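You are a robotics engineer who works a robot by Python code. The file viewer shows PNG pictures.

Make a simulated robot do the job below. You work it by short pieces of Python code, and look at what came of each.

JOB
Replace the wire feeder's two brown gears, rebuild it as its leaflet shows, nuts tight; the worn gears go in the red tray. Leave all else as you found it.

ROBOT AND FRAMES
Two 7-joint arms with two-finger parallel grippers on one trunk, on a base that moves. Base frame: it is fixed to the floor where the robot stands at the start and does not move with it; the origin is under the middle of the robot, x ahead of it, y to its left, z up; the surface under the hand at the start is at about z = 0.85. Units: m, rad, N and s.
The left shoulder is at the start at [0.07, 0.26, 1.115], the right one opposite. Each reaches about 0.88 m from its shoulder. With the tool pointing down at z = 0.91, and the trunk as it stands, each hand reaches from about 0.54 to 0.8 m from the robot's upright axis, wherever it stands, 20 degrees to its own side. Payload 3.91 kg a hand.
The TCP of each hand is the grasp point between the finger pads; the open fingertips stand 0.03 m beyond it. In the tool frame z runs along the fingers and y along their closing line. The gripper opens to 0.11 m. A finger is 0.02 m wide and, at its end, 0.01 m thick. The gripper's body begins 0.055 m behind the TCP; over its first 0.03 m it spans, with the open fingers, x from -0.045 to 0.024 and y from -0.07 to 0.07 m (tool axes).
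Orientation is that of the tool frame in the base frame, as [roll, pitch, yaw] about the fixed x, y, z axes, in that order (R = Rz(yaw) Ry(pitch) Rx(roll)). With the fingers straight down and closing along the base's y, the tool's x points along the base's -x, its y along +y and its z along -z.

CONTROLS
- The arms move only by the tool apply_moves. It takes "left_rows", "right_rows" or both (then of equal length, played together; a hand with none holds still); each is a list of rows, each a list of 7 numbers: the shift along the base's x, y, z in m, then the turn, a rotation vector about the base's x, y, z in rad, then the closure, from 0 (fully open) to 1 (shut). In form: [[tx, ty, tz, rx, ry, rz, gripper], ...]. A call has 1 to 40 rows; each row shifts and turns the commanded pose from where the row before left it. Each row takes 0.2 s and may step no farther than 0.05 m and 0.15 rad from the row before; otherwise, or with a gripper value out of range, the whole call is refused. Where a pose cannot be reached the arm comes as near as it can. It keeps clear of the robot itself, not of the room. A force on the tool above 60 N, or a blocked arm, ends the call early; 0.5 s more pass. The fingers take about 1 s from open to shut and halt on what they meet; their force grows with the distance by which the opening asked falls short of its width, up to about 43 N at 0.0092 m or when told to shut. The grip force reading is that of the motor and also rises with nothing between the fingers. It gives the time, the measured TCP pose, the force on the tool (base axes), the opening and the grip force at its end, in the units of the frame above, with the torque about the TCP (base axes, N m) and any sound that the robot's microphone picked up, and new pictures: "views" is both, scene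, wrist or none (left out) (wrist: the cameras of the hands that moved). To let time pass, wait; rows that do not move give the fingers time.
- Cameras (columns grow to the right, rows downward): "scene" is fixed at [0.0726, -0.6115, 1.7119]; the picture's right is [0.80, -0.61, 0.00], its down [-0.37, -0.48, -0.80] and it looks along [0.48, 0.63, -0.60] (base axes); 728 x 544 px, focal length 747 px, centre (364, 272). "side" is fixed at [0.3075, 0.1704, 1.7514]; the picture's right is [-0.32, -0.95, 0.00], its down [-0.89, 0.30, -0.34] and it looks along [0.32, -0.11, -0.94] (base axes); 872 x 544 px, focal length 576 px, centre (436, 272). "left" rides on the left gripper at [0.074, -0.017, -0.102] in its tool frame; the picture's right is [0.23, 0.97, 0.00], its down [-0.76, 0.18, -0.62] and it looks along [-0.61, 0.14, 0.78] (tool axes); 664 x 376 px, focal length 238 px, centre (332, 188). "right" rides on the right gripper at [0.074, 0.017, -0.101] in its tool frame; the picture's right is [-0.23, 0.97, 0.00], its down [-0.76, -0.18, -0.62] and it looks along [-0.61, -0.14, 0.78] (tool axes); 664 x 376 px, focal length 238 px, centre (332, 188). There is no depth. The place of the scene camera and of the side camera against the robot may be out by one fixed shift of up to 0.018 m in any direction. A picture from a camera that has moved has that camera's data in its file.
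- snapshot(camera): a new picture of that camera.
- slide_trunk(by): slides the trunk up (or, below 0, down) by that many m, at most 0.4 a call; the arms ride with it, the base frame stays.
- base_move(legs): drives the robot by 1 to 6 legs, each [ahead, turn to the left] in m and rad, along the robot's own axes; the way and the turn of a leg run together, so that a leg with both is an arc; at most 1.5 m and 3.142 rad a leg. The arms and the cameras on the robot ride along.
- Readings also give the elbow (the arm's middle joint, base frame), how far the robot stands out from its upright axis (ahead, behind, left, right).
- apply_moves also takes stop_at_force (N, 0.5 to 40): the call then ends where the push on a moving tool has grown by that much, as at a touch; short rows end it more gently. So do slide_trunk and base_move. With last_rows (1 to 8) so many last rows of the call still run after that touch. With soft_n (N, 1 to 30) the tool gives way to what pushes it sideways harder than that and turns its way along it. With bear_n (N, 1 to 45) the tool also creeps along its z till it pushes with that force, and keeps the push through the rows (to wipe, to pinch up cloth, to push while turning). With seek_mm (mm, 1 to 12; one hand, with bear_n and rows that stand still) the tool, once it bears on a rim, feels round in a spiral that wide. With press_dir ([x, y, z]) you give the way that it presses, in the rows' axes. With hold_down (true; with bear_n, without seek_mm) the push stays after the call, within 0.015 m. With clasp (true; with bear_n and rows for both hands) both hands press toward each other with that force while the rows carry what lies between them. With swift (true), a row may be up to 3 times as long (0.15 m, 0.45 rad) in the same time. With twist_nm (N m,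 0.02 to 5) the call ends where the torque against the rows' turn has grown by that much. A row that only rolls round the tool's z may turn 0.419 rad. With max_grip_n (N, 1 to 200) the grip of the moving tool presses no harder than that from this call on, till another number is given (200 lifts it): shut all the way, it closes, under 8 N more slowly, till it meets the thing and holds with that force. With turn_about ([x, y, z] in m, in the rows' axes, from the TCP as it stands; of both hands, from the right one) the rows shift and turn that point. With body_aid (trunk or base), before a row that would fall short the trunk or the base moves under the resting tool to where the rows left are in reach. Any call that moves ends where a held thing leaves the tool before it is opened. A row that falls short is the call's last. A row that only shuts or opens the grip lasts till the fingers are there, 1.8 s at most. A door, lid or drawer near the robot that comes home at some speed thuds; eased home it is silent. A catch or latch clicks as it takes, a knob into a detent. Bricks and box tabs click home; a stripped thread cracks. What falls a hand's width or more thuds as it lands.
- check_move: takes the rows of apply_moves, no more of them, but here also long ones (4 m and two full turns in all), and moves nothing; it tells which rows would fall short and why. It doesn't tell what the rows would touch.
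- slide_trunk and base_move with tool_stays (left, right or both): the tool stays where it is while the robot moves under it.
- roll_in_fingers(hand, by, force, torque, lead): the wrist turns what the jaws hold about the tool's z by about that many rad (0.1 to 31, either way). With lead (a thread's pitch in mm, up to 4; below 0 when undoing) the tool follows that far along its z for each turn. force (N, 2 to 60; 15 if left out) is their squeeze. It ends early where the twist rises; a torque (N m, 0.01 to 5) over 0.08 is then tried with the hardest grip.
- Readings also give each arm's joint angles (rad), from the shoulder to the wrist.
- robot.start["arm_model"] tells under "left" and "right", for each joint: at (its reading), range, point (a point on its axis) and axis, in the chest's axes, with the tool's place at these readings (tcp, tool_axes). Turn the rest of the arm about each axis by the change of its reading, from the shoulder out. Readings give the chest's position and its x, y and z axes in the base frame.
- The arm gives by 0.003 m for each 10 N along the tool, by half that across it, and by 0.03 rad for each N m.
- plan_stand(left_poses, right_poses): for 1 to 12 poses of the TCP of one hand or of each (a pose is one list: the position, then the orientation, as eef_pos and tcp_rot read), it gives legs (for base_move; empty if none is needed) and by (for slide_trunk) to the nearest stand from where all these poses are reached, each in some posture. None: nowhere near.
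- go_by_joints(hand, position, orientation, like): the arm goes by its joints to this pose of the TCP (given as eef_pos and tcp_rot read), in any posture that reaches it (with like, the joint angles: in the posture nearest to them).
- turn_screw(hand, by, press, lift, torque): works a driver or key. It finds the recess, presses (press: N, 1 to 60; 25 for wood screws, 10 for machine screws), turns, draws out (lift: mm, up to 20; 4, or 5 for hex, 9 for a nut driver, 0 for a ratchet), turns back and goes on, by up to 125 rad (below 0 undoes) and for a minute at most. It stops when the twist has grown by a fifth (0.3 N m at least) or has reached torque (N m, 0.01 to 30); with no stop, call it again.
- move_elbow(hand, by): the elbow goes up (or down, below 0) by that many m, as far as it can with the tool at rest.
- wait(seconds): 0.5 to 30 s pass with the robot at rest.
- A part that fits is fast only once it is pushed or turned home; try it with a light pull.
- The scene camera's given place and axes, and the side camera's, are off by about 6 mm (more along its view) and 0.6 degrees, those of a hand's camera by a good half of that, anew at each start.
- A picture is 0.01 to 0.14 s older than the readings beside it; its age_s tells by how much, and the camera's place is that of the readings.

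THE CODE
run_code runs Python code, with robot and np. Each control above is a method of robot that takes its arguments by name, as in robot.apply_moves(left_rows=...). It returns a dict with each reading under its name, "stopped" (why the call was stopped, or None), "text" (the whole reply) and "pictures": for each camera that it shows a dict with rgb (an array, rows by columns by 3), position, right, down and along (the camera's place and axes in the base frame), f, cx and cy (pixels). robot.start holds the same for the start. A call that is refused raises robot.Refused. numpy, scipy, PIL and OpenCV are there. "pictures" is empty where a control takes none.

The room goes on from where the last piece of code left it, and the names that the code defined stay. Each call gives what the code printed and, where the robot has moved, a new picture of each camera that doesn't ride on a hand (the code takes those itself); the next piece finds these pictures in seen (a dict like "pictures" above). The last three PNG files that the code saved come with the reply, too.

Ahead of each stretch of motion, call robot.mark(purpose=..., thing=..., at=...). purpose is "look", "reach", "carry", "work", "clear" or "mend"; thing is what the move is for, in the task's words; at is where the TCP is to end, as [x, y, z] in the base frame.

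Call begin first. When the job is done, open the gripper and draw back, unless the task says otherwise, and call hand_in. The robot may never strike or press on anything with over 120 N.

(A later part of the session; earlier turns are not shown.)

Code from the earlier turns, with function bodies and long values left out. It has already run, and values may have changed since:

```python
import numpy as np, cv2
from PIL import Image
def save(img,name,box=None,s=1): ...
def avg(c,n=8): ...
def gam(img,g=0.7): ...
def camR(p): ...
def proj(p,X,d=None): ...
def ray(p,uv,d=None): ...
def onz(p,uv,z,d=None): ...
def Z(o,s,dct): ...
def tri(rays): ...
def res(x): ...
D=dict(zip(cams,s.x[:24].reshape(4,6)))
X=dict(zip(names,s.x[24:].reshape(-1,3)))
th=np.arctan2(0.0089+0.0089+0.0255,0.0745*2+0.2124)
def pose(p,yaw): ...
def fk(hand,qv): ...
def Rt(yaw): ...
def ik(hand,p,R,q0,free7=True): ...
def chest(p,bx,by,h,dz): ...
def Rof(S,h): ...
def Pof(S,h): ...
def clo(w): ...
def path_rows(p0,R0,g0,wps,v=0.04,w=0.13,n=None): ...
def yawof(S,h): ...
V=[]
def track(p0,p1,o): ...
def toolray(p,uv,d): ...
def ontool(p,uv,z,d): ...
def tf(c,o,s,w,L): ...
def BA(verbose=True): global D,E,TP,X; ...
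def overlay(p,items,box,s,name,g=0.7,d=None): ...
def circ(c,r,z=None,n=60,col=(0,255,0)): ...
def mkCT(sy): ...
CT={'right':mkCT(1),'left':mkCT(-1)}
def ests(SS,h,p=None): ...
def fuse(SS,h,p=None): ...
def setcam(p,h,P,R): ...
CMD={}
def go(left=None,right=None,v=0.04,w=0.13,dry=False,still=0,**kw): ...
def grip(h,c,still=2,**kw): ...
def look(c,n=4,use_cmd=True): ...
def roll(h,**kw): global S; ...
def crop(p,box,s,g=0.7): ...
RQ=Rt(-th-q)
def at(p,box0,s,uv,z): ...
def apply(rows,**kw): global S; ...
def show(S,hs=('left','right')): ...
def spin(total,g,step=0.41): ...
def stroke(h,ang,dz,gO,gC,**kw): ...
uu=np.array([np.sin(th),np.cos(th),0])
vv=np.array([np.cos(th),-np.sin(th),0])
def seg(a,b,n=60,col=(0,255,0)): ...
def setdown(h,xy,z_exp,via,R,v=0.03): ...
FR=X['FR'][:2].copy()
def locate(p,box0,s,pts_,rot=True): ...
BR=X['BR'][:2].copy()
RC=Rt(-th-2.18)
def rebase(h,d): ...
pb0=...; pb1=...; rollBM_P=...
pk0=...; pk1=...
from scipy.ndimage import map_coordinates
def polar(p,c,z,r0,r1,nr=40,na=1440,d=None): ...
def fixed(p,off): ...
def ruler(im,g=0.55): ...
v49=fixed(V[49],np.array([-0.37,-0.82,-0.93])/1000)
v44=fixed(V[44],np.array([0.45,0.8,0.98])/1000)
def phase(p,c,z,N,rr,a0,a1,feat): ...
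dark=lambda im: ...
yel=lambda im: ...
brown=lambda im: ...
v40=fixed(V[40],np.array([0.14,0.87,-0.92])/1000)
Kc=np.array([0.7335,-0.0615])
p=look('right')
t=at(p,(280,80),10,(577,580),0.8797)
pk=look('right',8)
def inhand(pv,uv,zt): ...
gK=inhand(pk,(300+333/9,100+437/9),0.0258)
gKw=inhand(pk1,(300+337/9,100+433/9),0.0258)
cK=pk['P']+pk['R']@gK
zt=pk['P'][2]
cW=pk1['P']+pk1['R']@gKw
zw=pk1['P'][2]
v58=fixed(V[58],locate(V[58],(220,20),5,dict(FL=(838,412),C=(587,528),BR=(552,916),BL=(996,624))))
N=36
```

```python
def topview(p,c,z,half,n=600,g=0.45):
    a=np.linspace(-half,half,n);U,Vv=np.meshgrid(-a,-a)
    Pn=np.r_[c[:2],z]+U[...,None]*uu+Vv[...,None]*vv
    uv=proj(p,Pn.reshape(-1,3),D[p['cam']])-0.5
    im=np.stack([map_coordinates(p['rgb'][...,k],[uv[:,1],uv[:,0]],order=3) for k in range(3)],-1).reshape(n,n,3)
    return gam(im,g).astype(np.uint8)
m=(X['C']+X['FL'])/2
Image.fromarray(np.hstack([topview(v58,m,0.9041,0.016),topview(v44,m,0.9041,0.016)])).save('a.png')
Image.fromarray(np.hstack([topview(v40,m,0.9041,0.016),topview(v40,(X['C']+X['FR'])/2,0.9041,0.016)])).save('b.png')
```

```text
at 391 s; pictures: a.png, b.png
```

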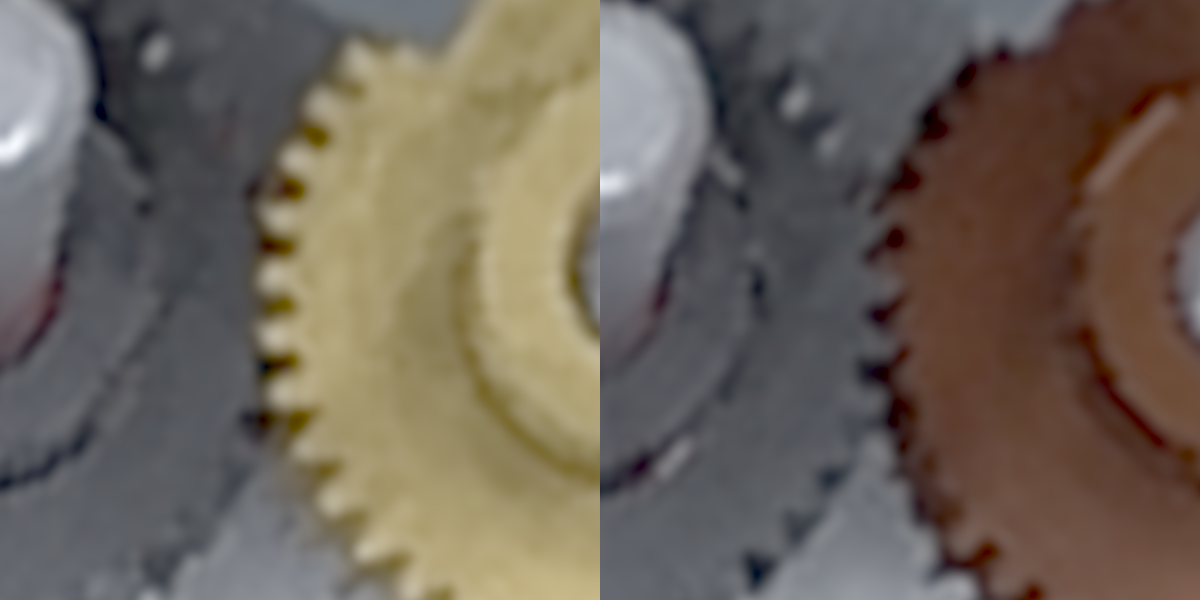

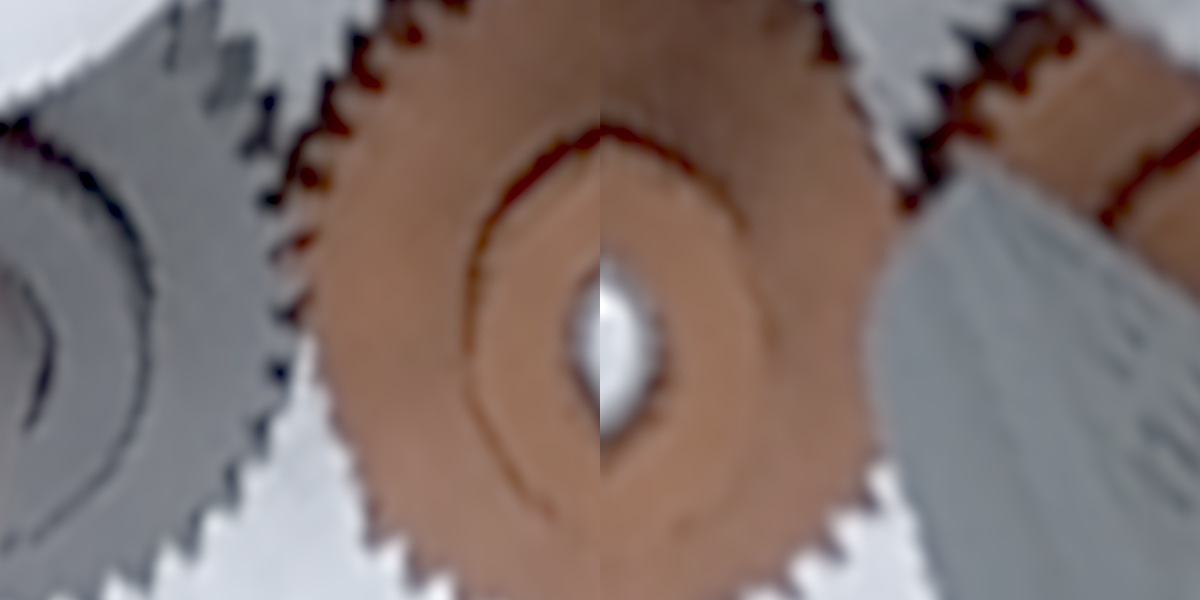

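```python
RK=Rt(-th-0.557)
robot.mark(purpose="carry",thing="new black gear",at=[FR[0],FR[1],0.934])
c=CMD['right'][0][:2].copy()
go(right=[((*c,0.93),RQ,None),((0.69,-0.03,0.975),Rt(-th-1.35),None),((0.575,0.045,1.0),Rt(-th-0.75),None),((FR[0]+0.002,FR[1]-0.001,0.992),RK,None),((*FR,0.977),RK,None)],v=0.03,still=2)
p=look('right',6)
overlay(p,[circ(X[k],0.003) for k in('FL','BL','FR','BR','C')],(270,0,500,200),6,'a.png',g=0.6)
overlay(pk1,[circ(X[k],0.003) for k in('FL','BL','FR','BR','C')],(270,0,500,200),6,'b.png',g=0.6)
```

```text
right cmd [0.5213 0.0706 0.977 ] d mm [0.8 0.1 2.5] rot [0.003 0.001 0.001] yaw -0.557 F [0.57, 0.3, -0.75] T [-0.02, -0.01, 0.01] w 0.0209 gf 26.9 q [ 2.13  0.12 -1.89  1.85 -1.18  0.46 -2.07]
  t 393.8 []
view 61 right meas-cmd [0.9 0.3 2.2]
at 394 s; pictures: scene, side, a.png, b.png
```

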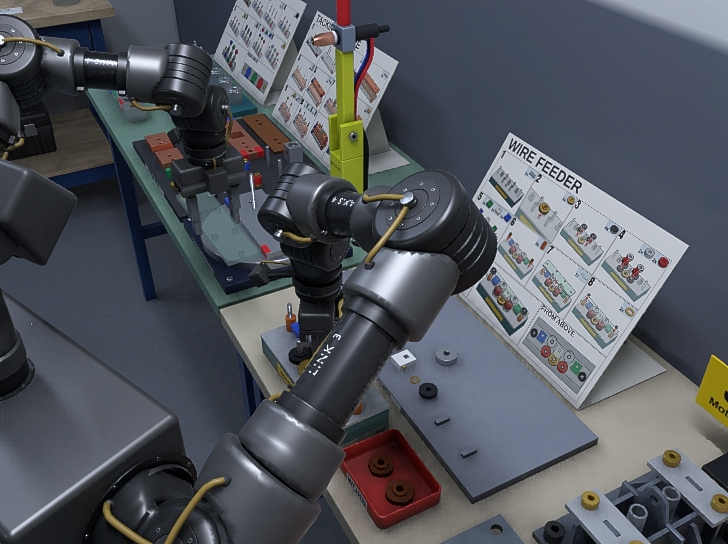

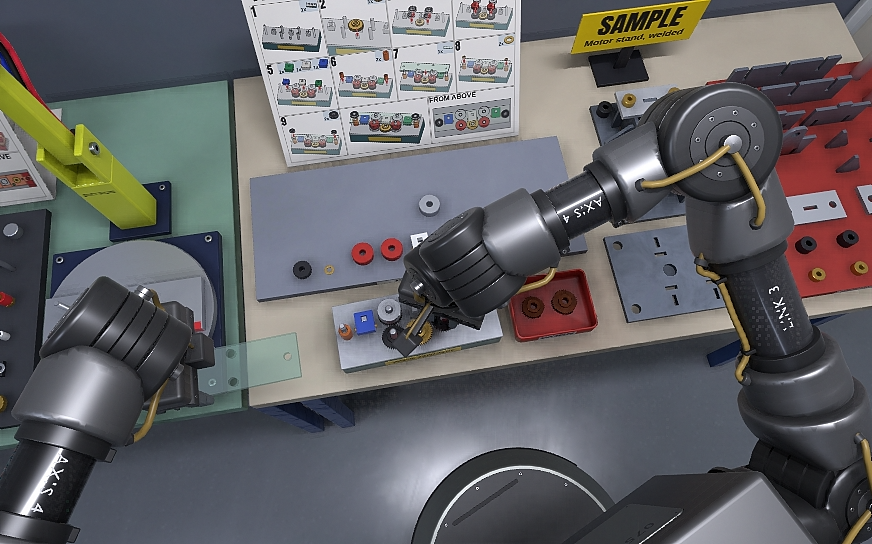

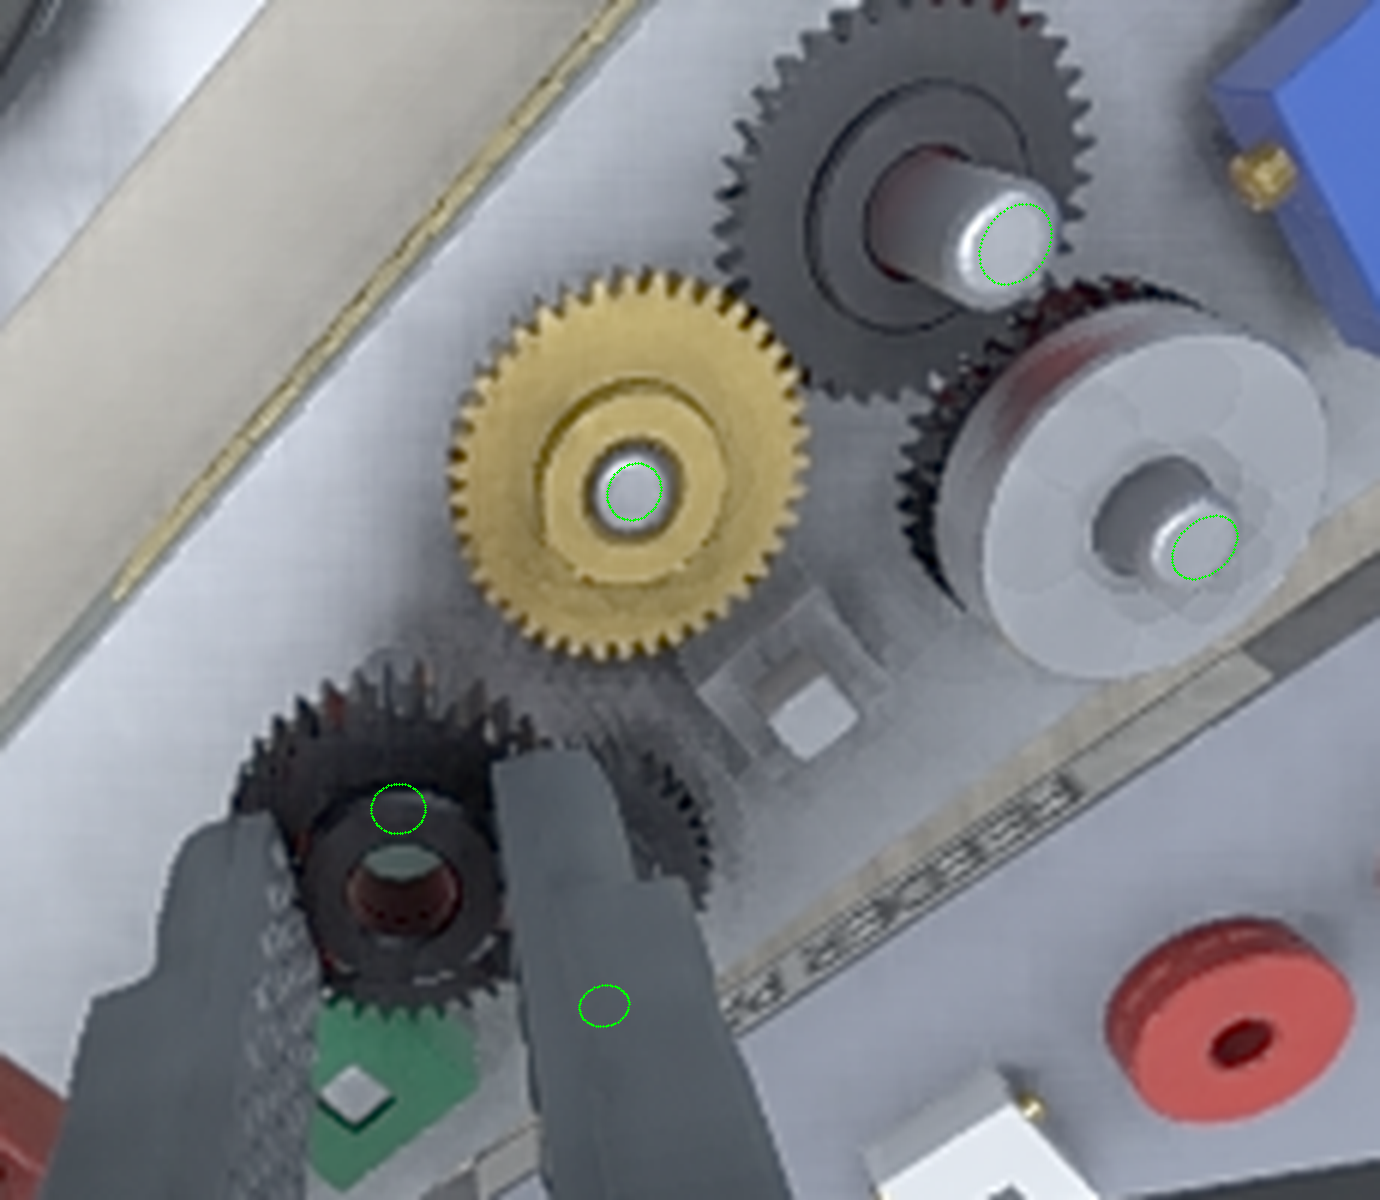

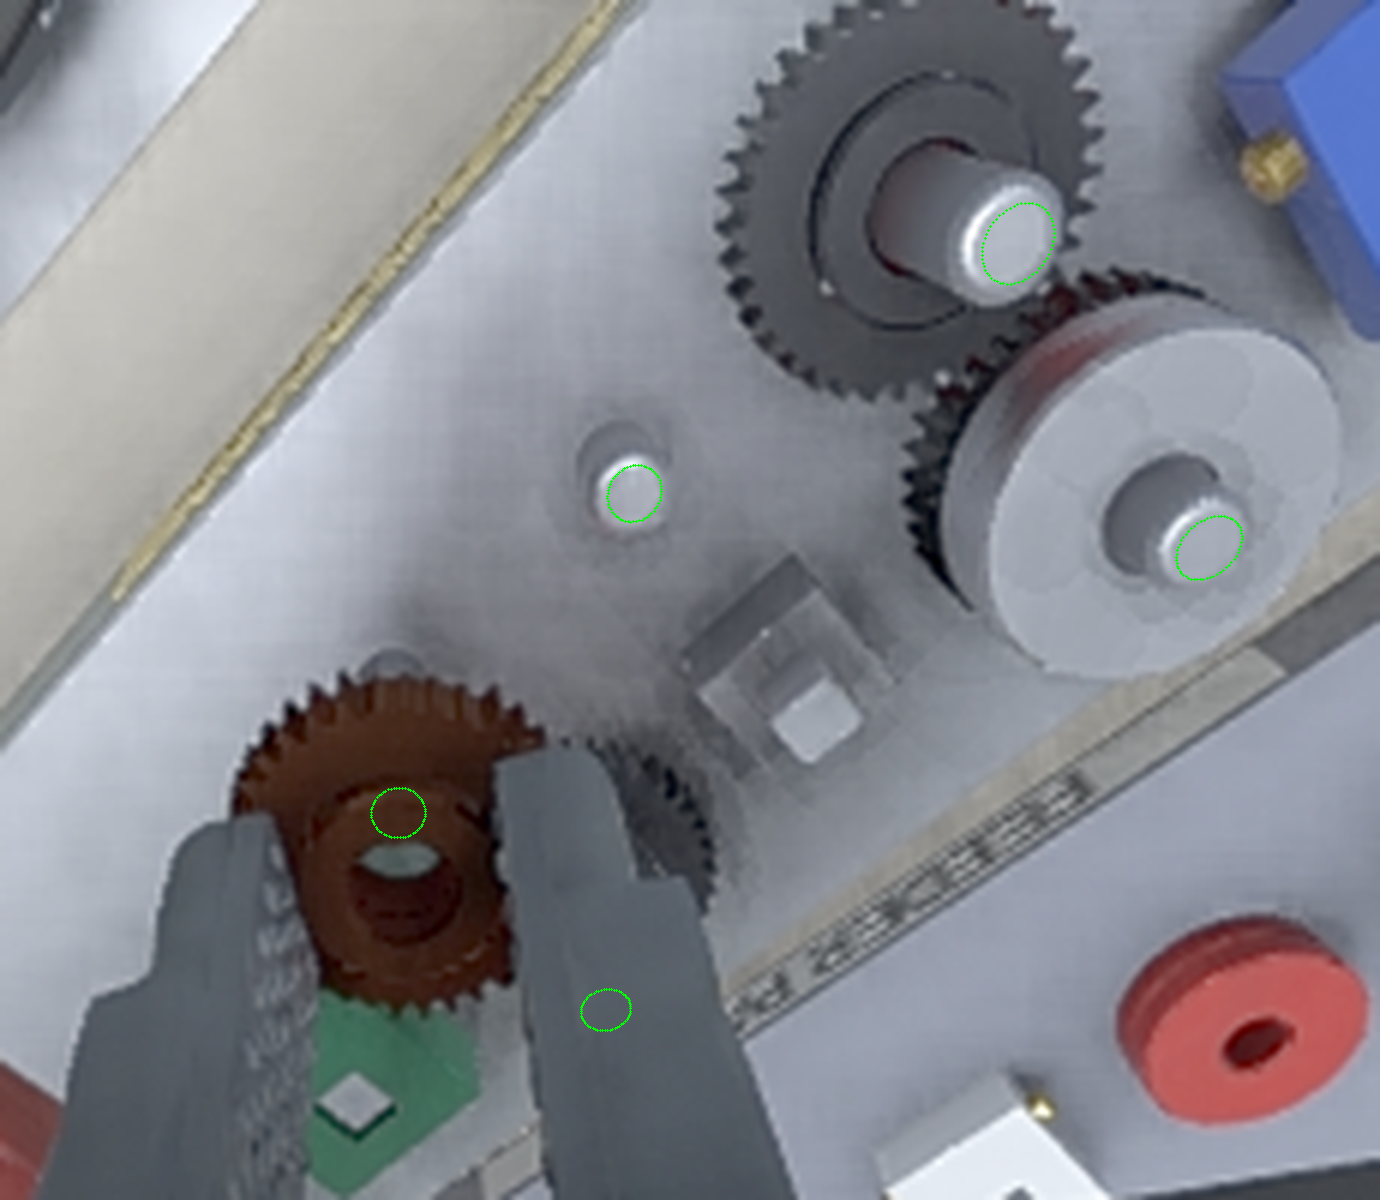

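```python
off=locate(p,(270,0),6,dict(FL=(1011,246),C=(632,494),BL=(1201,546)))
oref=locate(pk1,(270,0),6,dict(FL=(1017,241),C=(633,493),BL=(1208,543)))
rebase('right',off)
go(right=[((*FR,0.976),RK,None),((*FR,0.9315),RK,None)],v=0.004,stop_at_force=5)
p=look('right',6)
Image.fromarray(np.hstack([crop(p,(270,70,410,220),5,0.55),crop(pk0,(270,70,410,220),5,0.55)])).save('a.png')
```

```text
offset mm [-0.14 -0.01  1.14] meas said [0.95 0.28 2.23] rot [-0.0001  0.0003 -0.0001] res px [-0.  -0.   0.2 -0.3 -0.3  0.1]
offset mm [-0.11 -0.    0.85] meas said [-0.05 -0.14  1.41] rot [ 0.0001 -0.     -0.0001] res px [-0.2  0.   0.3 -0.3 -0.   0.1]
right cmd [0.5213 0.0706 0.9346] d mm [-0.6 -1.  -0.1] rot [0.002 0.    0.   ] yaw -0.557 F [-0.6, 0.1, -0.4] T [-0.02, 0.03, 0.02] w 0.0209 gf 27.5 q [ 2.05  0.11 -1.94  1.87 -1.13  0.36 -2.04]
  t 397.0 ["stopped in row 13 (right hand): the force on the tool changed by as much as was asked; the commanded pose now lies on the row's line, as far along as "]
view 62 right meas-cmd [-0.1 -0.7  0.1]
at 397 s; pictures: scene, side, a.png
```

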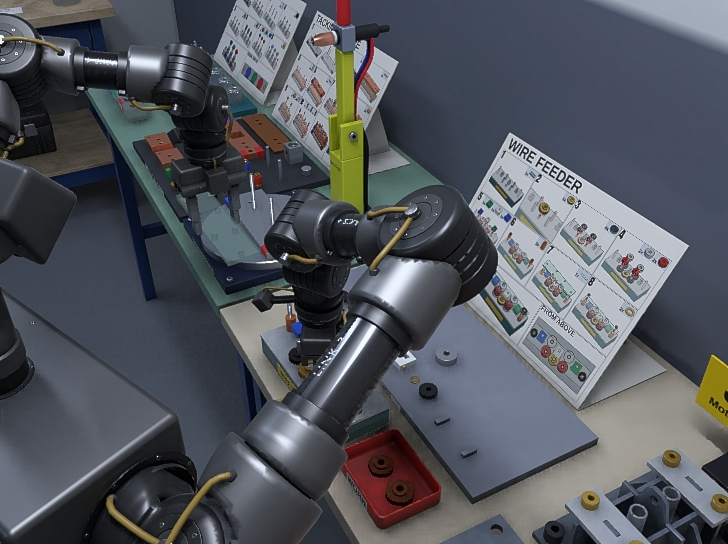

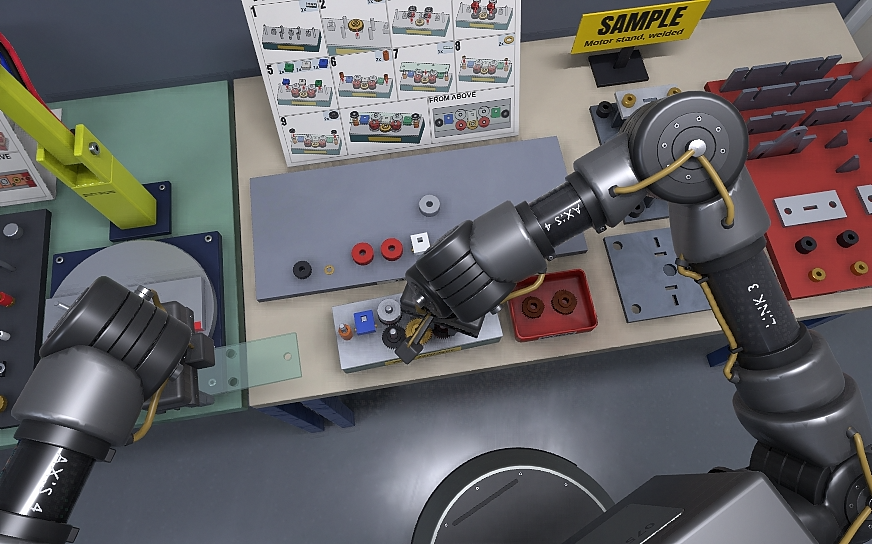

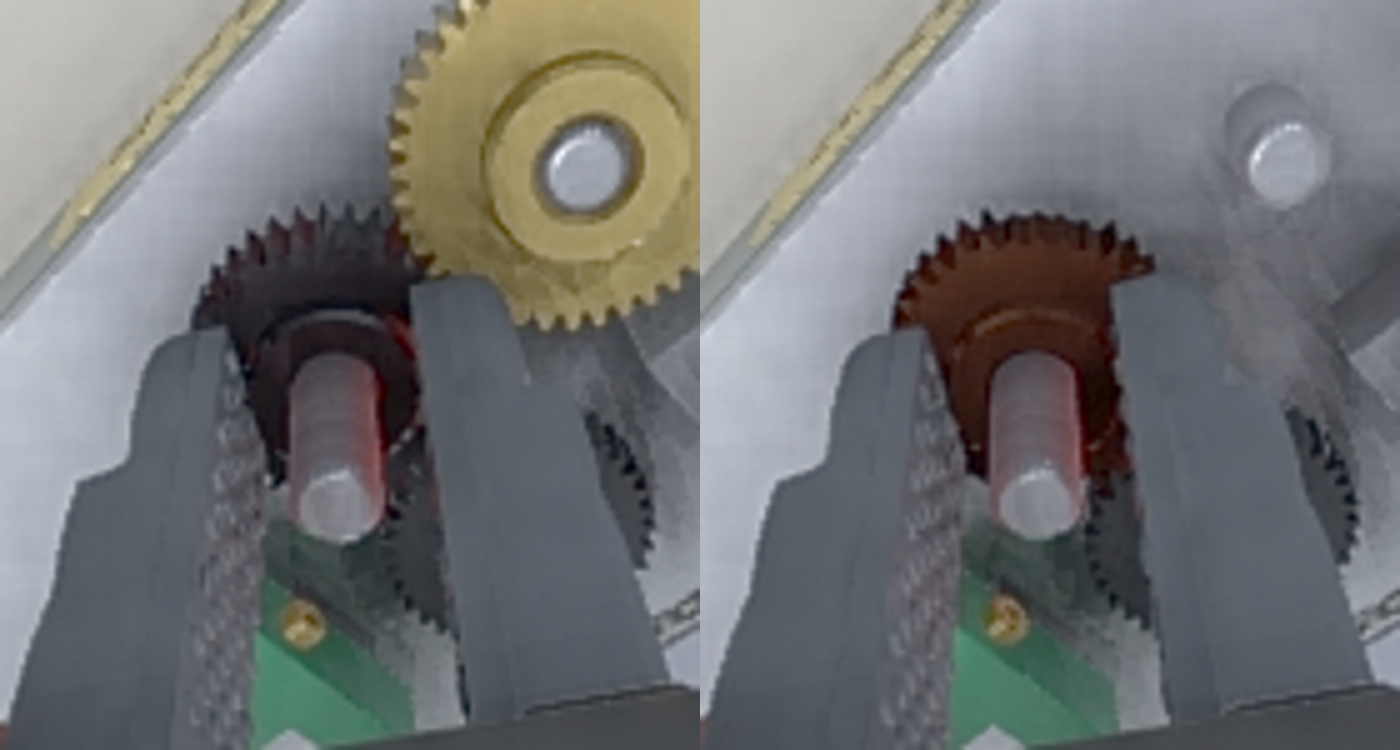

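```python
robot.mark(purpose="clear",thing="new black gear",at=[FR[0],FR[1],0.97])
grip('right',clo(0.030),still=0)
go(right=[((*FR,0.97),RK,None)],v=0.025)
p=look('right');save(gam(p['rgb'],0.55),'a.png',(260,0,500,200),6)
robot.mark(purpose="reach",thing="grey back right roller",at=list(rollBM_P))
b=rollBM_P[:2]+[0.0005,0]
go(right=[((0.55,0.064,0.986),Rt(-th-0.7),clo(0.036)),((0.685,0.031,0.972),Rt(-th-1.35),clo(0.048)),((*b,0.94),RQ,None),((*b,0.918),RQ,None)],v=0.035,still=1)
p=look('right')
overlay(p,[circ(b,0.0175,0.880),circ(b,0.005,0.880)],(280,80,400,190),8,'b.png',g=0.7)
```

```text
right cmd [0.5213 0.0706 0.9346] d mm [-0.4 -0.7 -0.1] rot [0.002 0.001 0.001] yaw -0.557 F [-0.31, -0.31, 0.46] T [-0.06, 0.01, -0.01] w 0.0297 gf 0.1 q [ 2.05  0.1  -1.94  1.87 -1.13  0.36 -2.05]
  t 397.6 []
right cmd [0.5213 0.0706 0.97  ] d mm [ 0.1 -1.4  0.4] rot [0.003 0.001 0.001] yaw -0.557 F [1.0, 1.0, -0.2] T [-0.02, 0.02, 0.02] w 0.0297 gf 0.1 q [ 2.11  0.12 -1.9   1.86 -1.16  0.44 -2.06]
  t 398.6 []
view 63 right meas-cmd [ 0.5 -1.   0.6]
right cmd [0.7355 0.02   0.918 ] d mm [-0.1 -2.  -2.6] rot [-0.    -0.005 -0.002] yaw -1.571 F [-0.4, -0.6, 0.0] T [0.0, -0.02, 0.01] w 0.0477 gf 0.0 q [ 1.88  0.04 -2.19  0.95 -1.25  0.6  -1.88]
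  t 401.0 []
view 64 right meas-cmd [ 0.3 -1.7 -2.3]
at 401 s; pictures: scene, side, a.png, b.png
```

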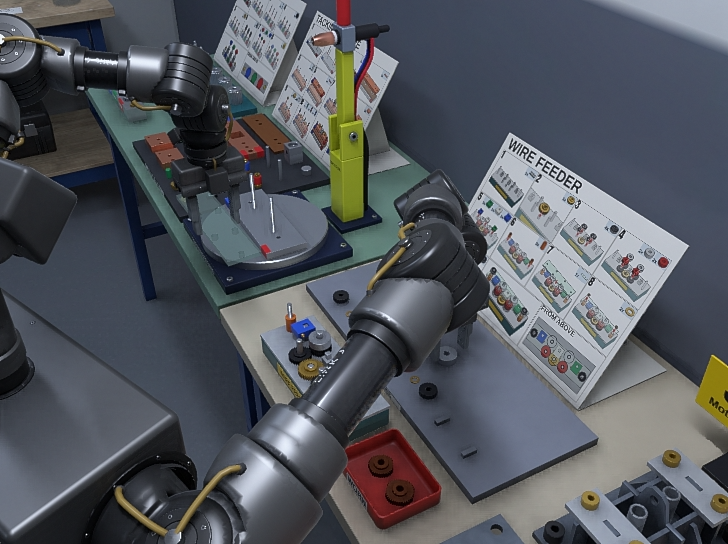

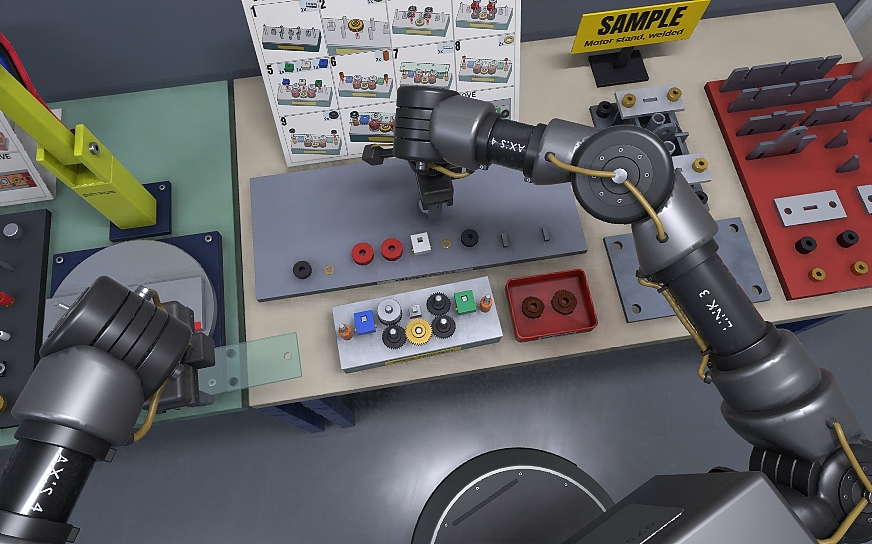

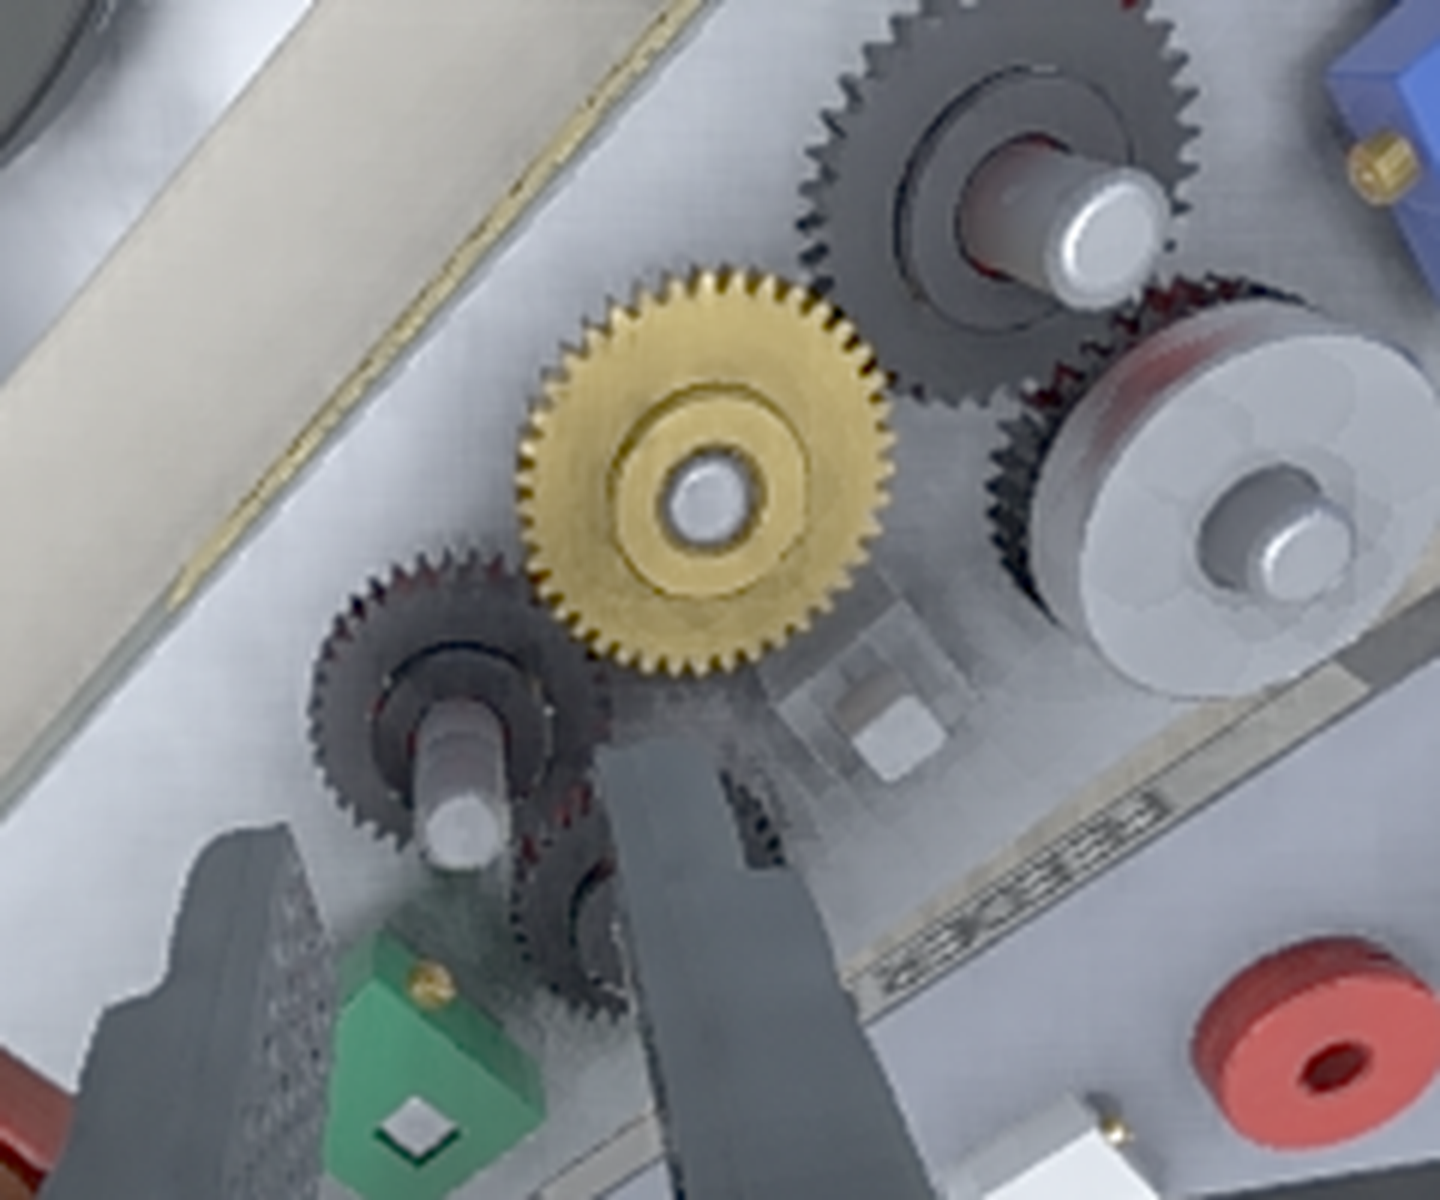

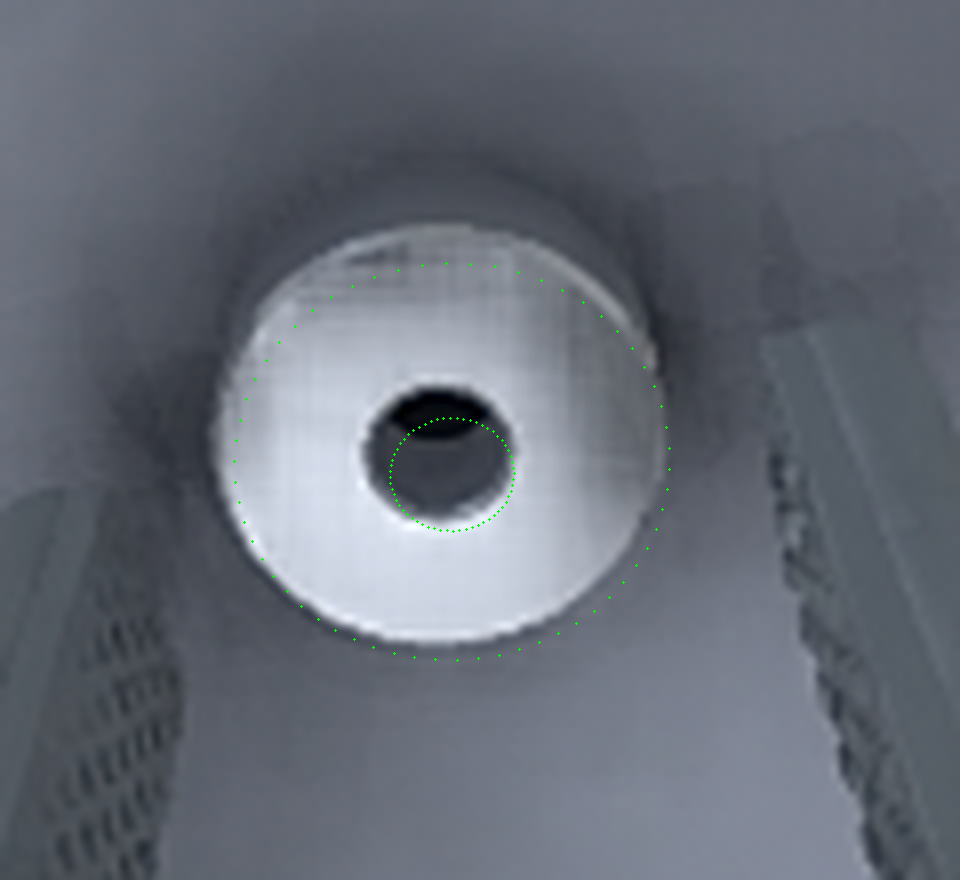

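```python
rebase('right',(0.0002,-0.0012,-0.0012))
pm=fixed(p,p['Pm']-p['P']);t=at(pm,(280,80),8,(440,452),0.880);print(t)
go(right=[((*t[:2],0.8995),RQ,None)],v=0.012,still=1)
grip('right',1.0,max_grip_n=20)
pb=look('right',6)
robot.mark(purpose="carry",thing="grey back right roller",at=[BR[0],BR[1],0.943])
go(right=[((*t[:2],0.93),RQ,None),((0.69,0.032,0.972),Rt(-th-1.75),None),((0.585,0.06,0.988),Rt(-th-2.12),None),((*BR,0.984),RC,None),((*BR,0.972),RC,None)],v=0.03,still=2)
p=look('right',6)
Image.fromarray(np.hstack([crop(p,(300,100,380,195),8,0.7),crop(pb1,(300,100,380,195),8,0.7)])).save('a.png')
overlay(p,[circ(X[k],0.003) for k in('FL','BL','FR','BR','C')],(170,20,440,230),5,'b.png',g=0.7)
```

```text
[0.7361 0.0217 0.88  ]
right cmd [0.7361 0.0217 0.8995] d mm [-0.9  0.5  0.2] rot [ 0.001 -0.005 -0.001] yaw -1.571 F [-0.4, 0.2, -0.3] T [-0.01, -0.02, 0.0] w 0.0477 gf 0.1 q [ 1.86  0.04 -2.19  0.94 -1.23  0.57 -1.87]
  t 401.9 []
right cmd [0.7361 0.0217 0.8995] d mm [-0.4  1.   0.8] rot [-0.001 -0.004 -0.   ] yaw -1.571 F [-0.19, 0.1, 0.32] T [0.0, -0.02, 0.03] w 0.0352 gf 20.8 q [ 1.86  0.04 -2.19  0.94 -1.23  0.58 -1.87]
  t 403.5 []
view 65 right meas-cmd [0.2 1.4 0.6]
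right cmd [0.5571 0.066  0.972 ] d mm [-2.4  0.6  0.3] rot [ 0.001 -0.003 -0.004] yaw -2.180 F [-0.33, 0.19, -0.82] T [-0.02, 0.0, 0.0] w 0.0352 gf 20.6 q [ 2.08  0.13 -1.91  1.74 -1.22  0.45 -0.57]
  t 406.2 []
view 66 right meas-cmd [-1.8  1.   0.5]
at 406 s; pictures: scene, side, a.png, b.png
```

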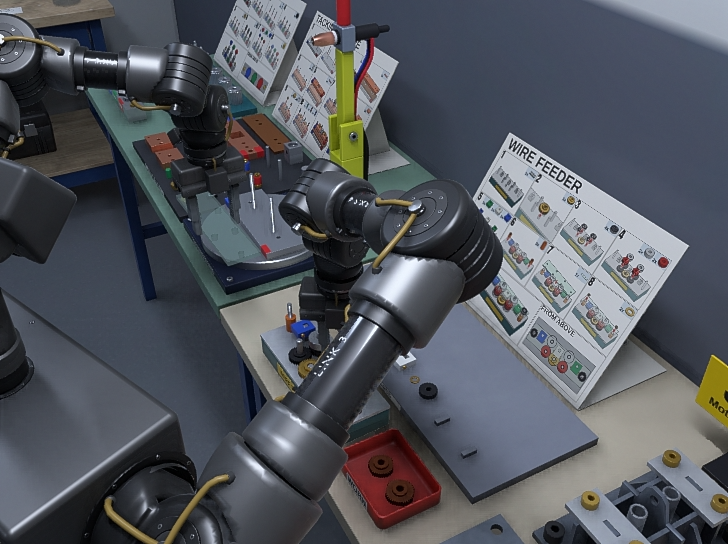

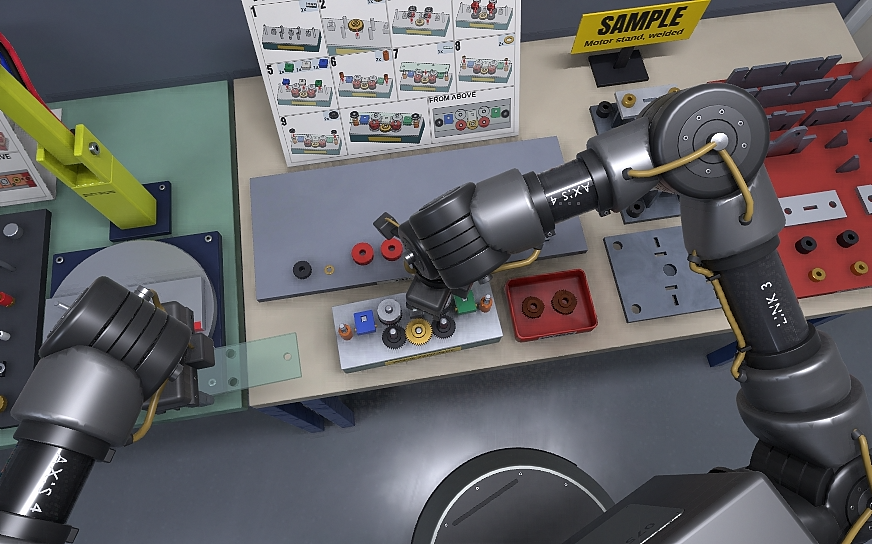

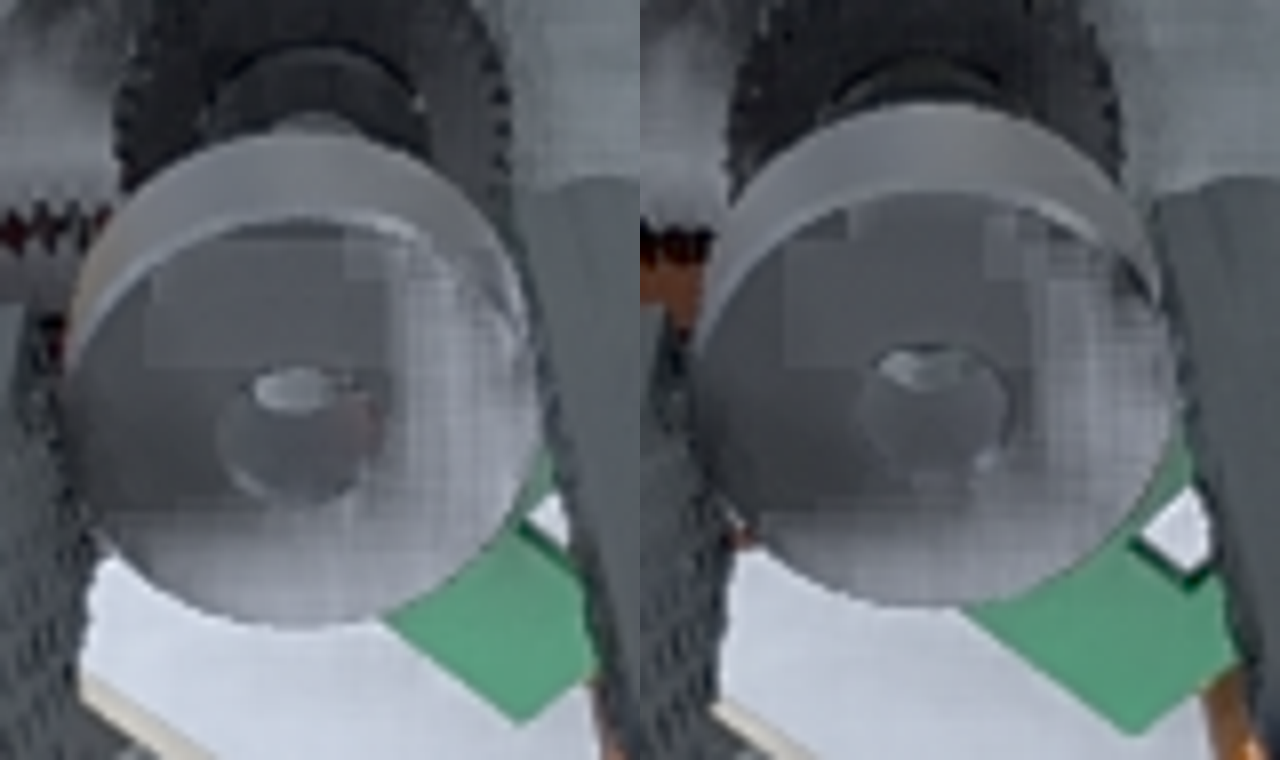

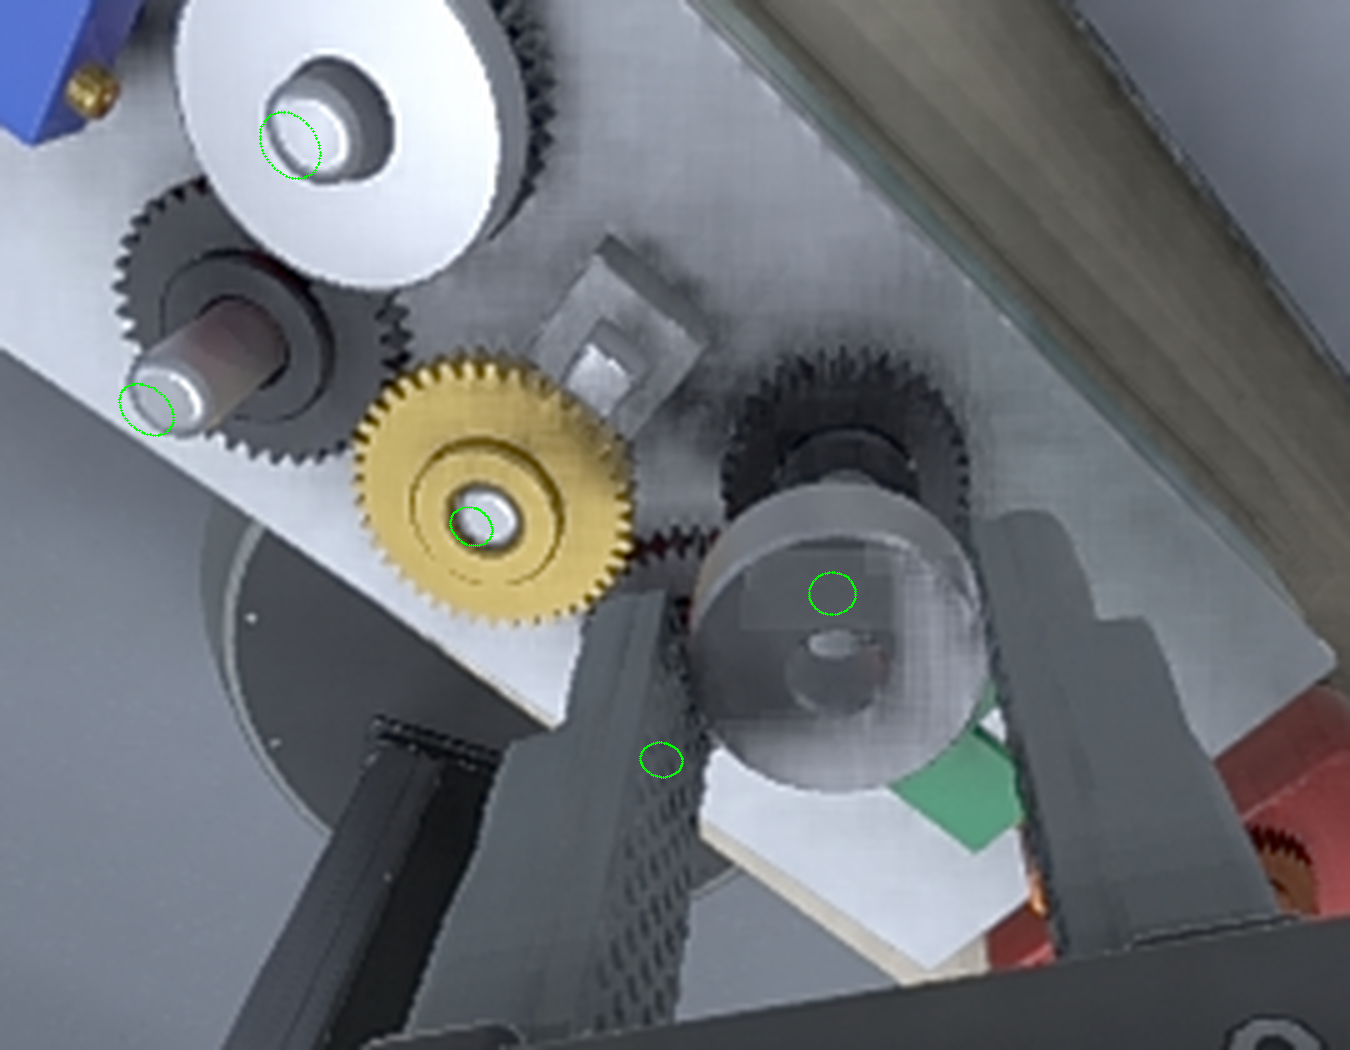

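```python
off=locate(p,(170,20),5,dict(BL=(305,132),FL=(164,398),C=(488,518)))
g=inhand(p,(300+302/8,100+437/8),0.0200);gr=inhand(pb1,(300+292/8,100+417/8),0.0193);print(g,gr)
rebase('right',off)
tgt=BR-(RC@np.r_[g[:2],0])[:2];print(tgt)
go(right=[((*tgt,0.9695),RC,None)],v=0.004,still=2)
p=look('right',6)
overlay(p,[circ(X[k],0.003) for k in('FL','BL','FR','BR','C')],(170,20,440,230),5,'b.png',g=0.7)
```

```text
offset mm [-2.52  0.84  0.66] meas said [-1.85  1.03  0.52] rot [ 0.0002  0.0004 -0.0004] res px [ 0.5 -0.1 -0.2  0.2 -0.5 -0. ]
[-0.0008  0.0004  0.02  ] [0.0014 0.0001 0.0193]
[0.5573 0.0668]
right cmd [0.5573 0.0668 0.9695] d mm [ 0.1 -0.1 -0.2] rot [ 0.002 -0.001 -0.004] yaw -2.180 F [0.48, 0.74, -0.67] T [0.01, -0.01, -0.02] w 0.0352 gf 21.0 q [ 2.08  0.13 -1.92  1.73 -1.22  0.45 -0.58]
  t 407.2 []
view 67 right meas-cmd [ 0.8  0.3 -0.4]
at 407 s; pictures: scene, side, b.png
```

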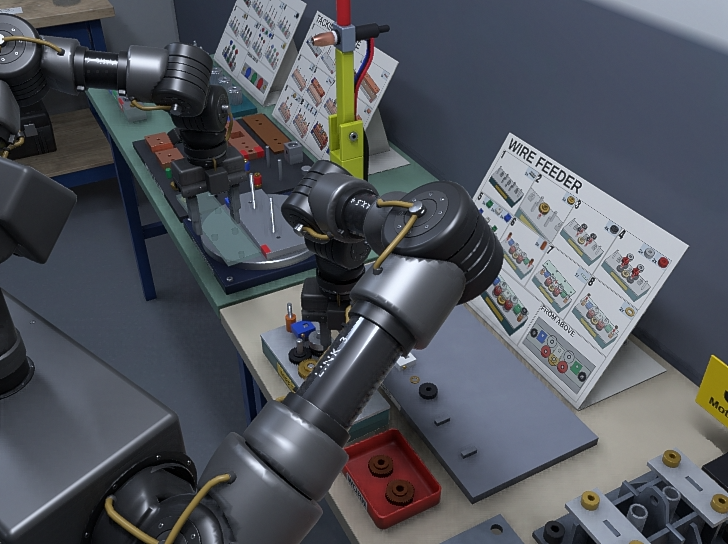

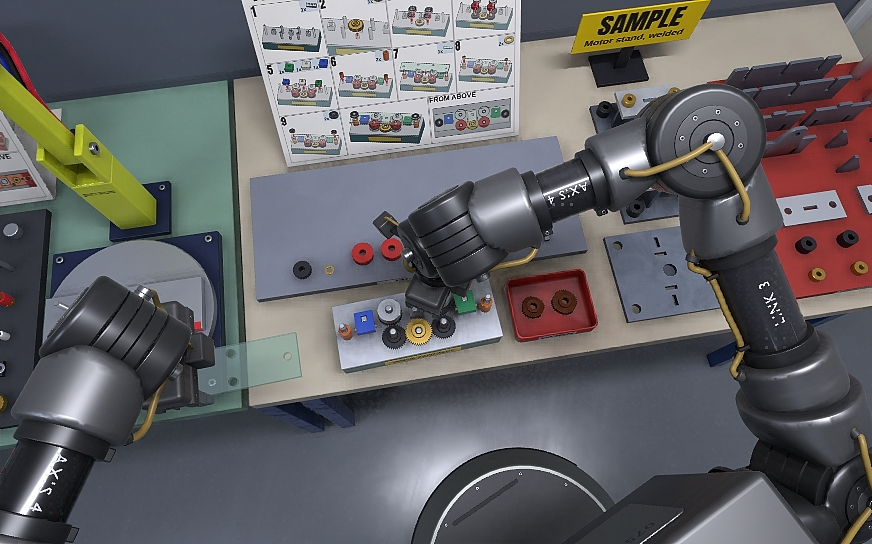

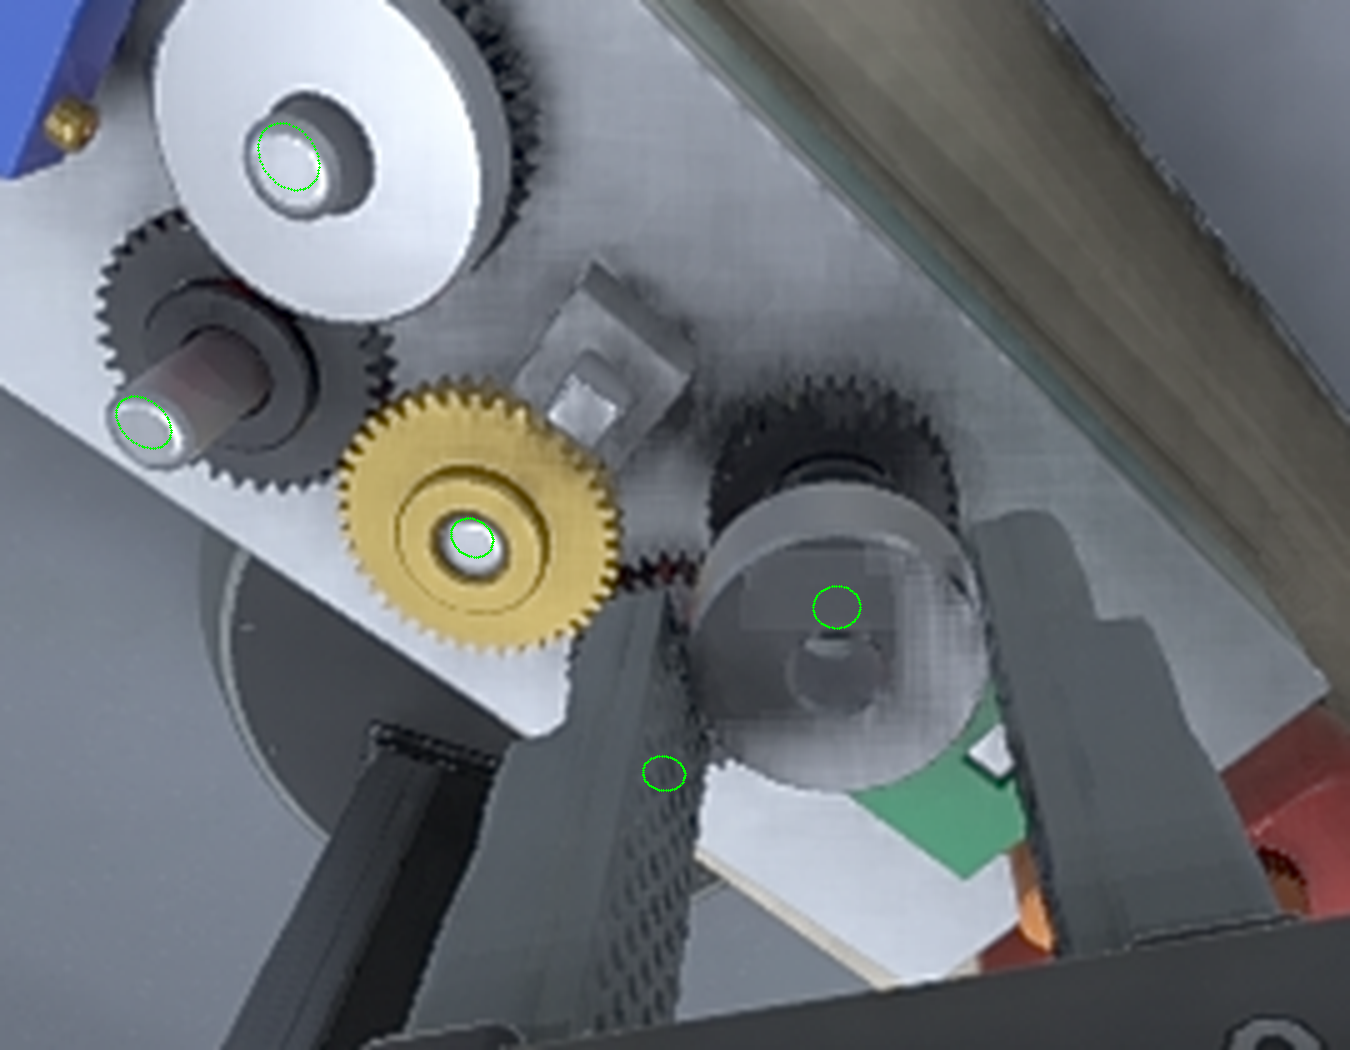

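```python
go(right=[((*tgt,0.940),RC,None)],v=0.004,stop_at_force=5)
p=look('right',4)
Image.fromarray(np.hstack([crop(p,(280,60,420,220),5),crop(pb0,(280,60,420,220),5)])).save('a.png')
```

```text
right cmd [0.5573 0.0668 0.9654] d mm [0.9 0.5 0.1] rot [ 0.002 -0.003 -0.003] yaw -2.180 F [-1.3, -0.2, 0.8] T [-0.01, 0.07, -0.04] w 0.0352 gf 20.5 q [ 2.07  0.13 -1.92  1.73 -1.22  0.44 -0.58]
  t 408.5 ["stopped in row 4 (right hand): the force on the tool changed by as much as was asked; the commanded pose now lies on the row's line, as far along as t"]
view 68 right meas-cmd [1.3 0.2 0.3]
at 409 s; pictures: scene, side, a.png
```

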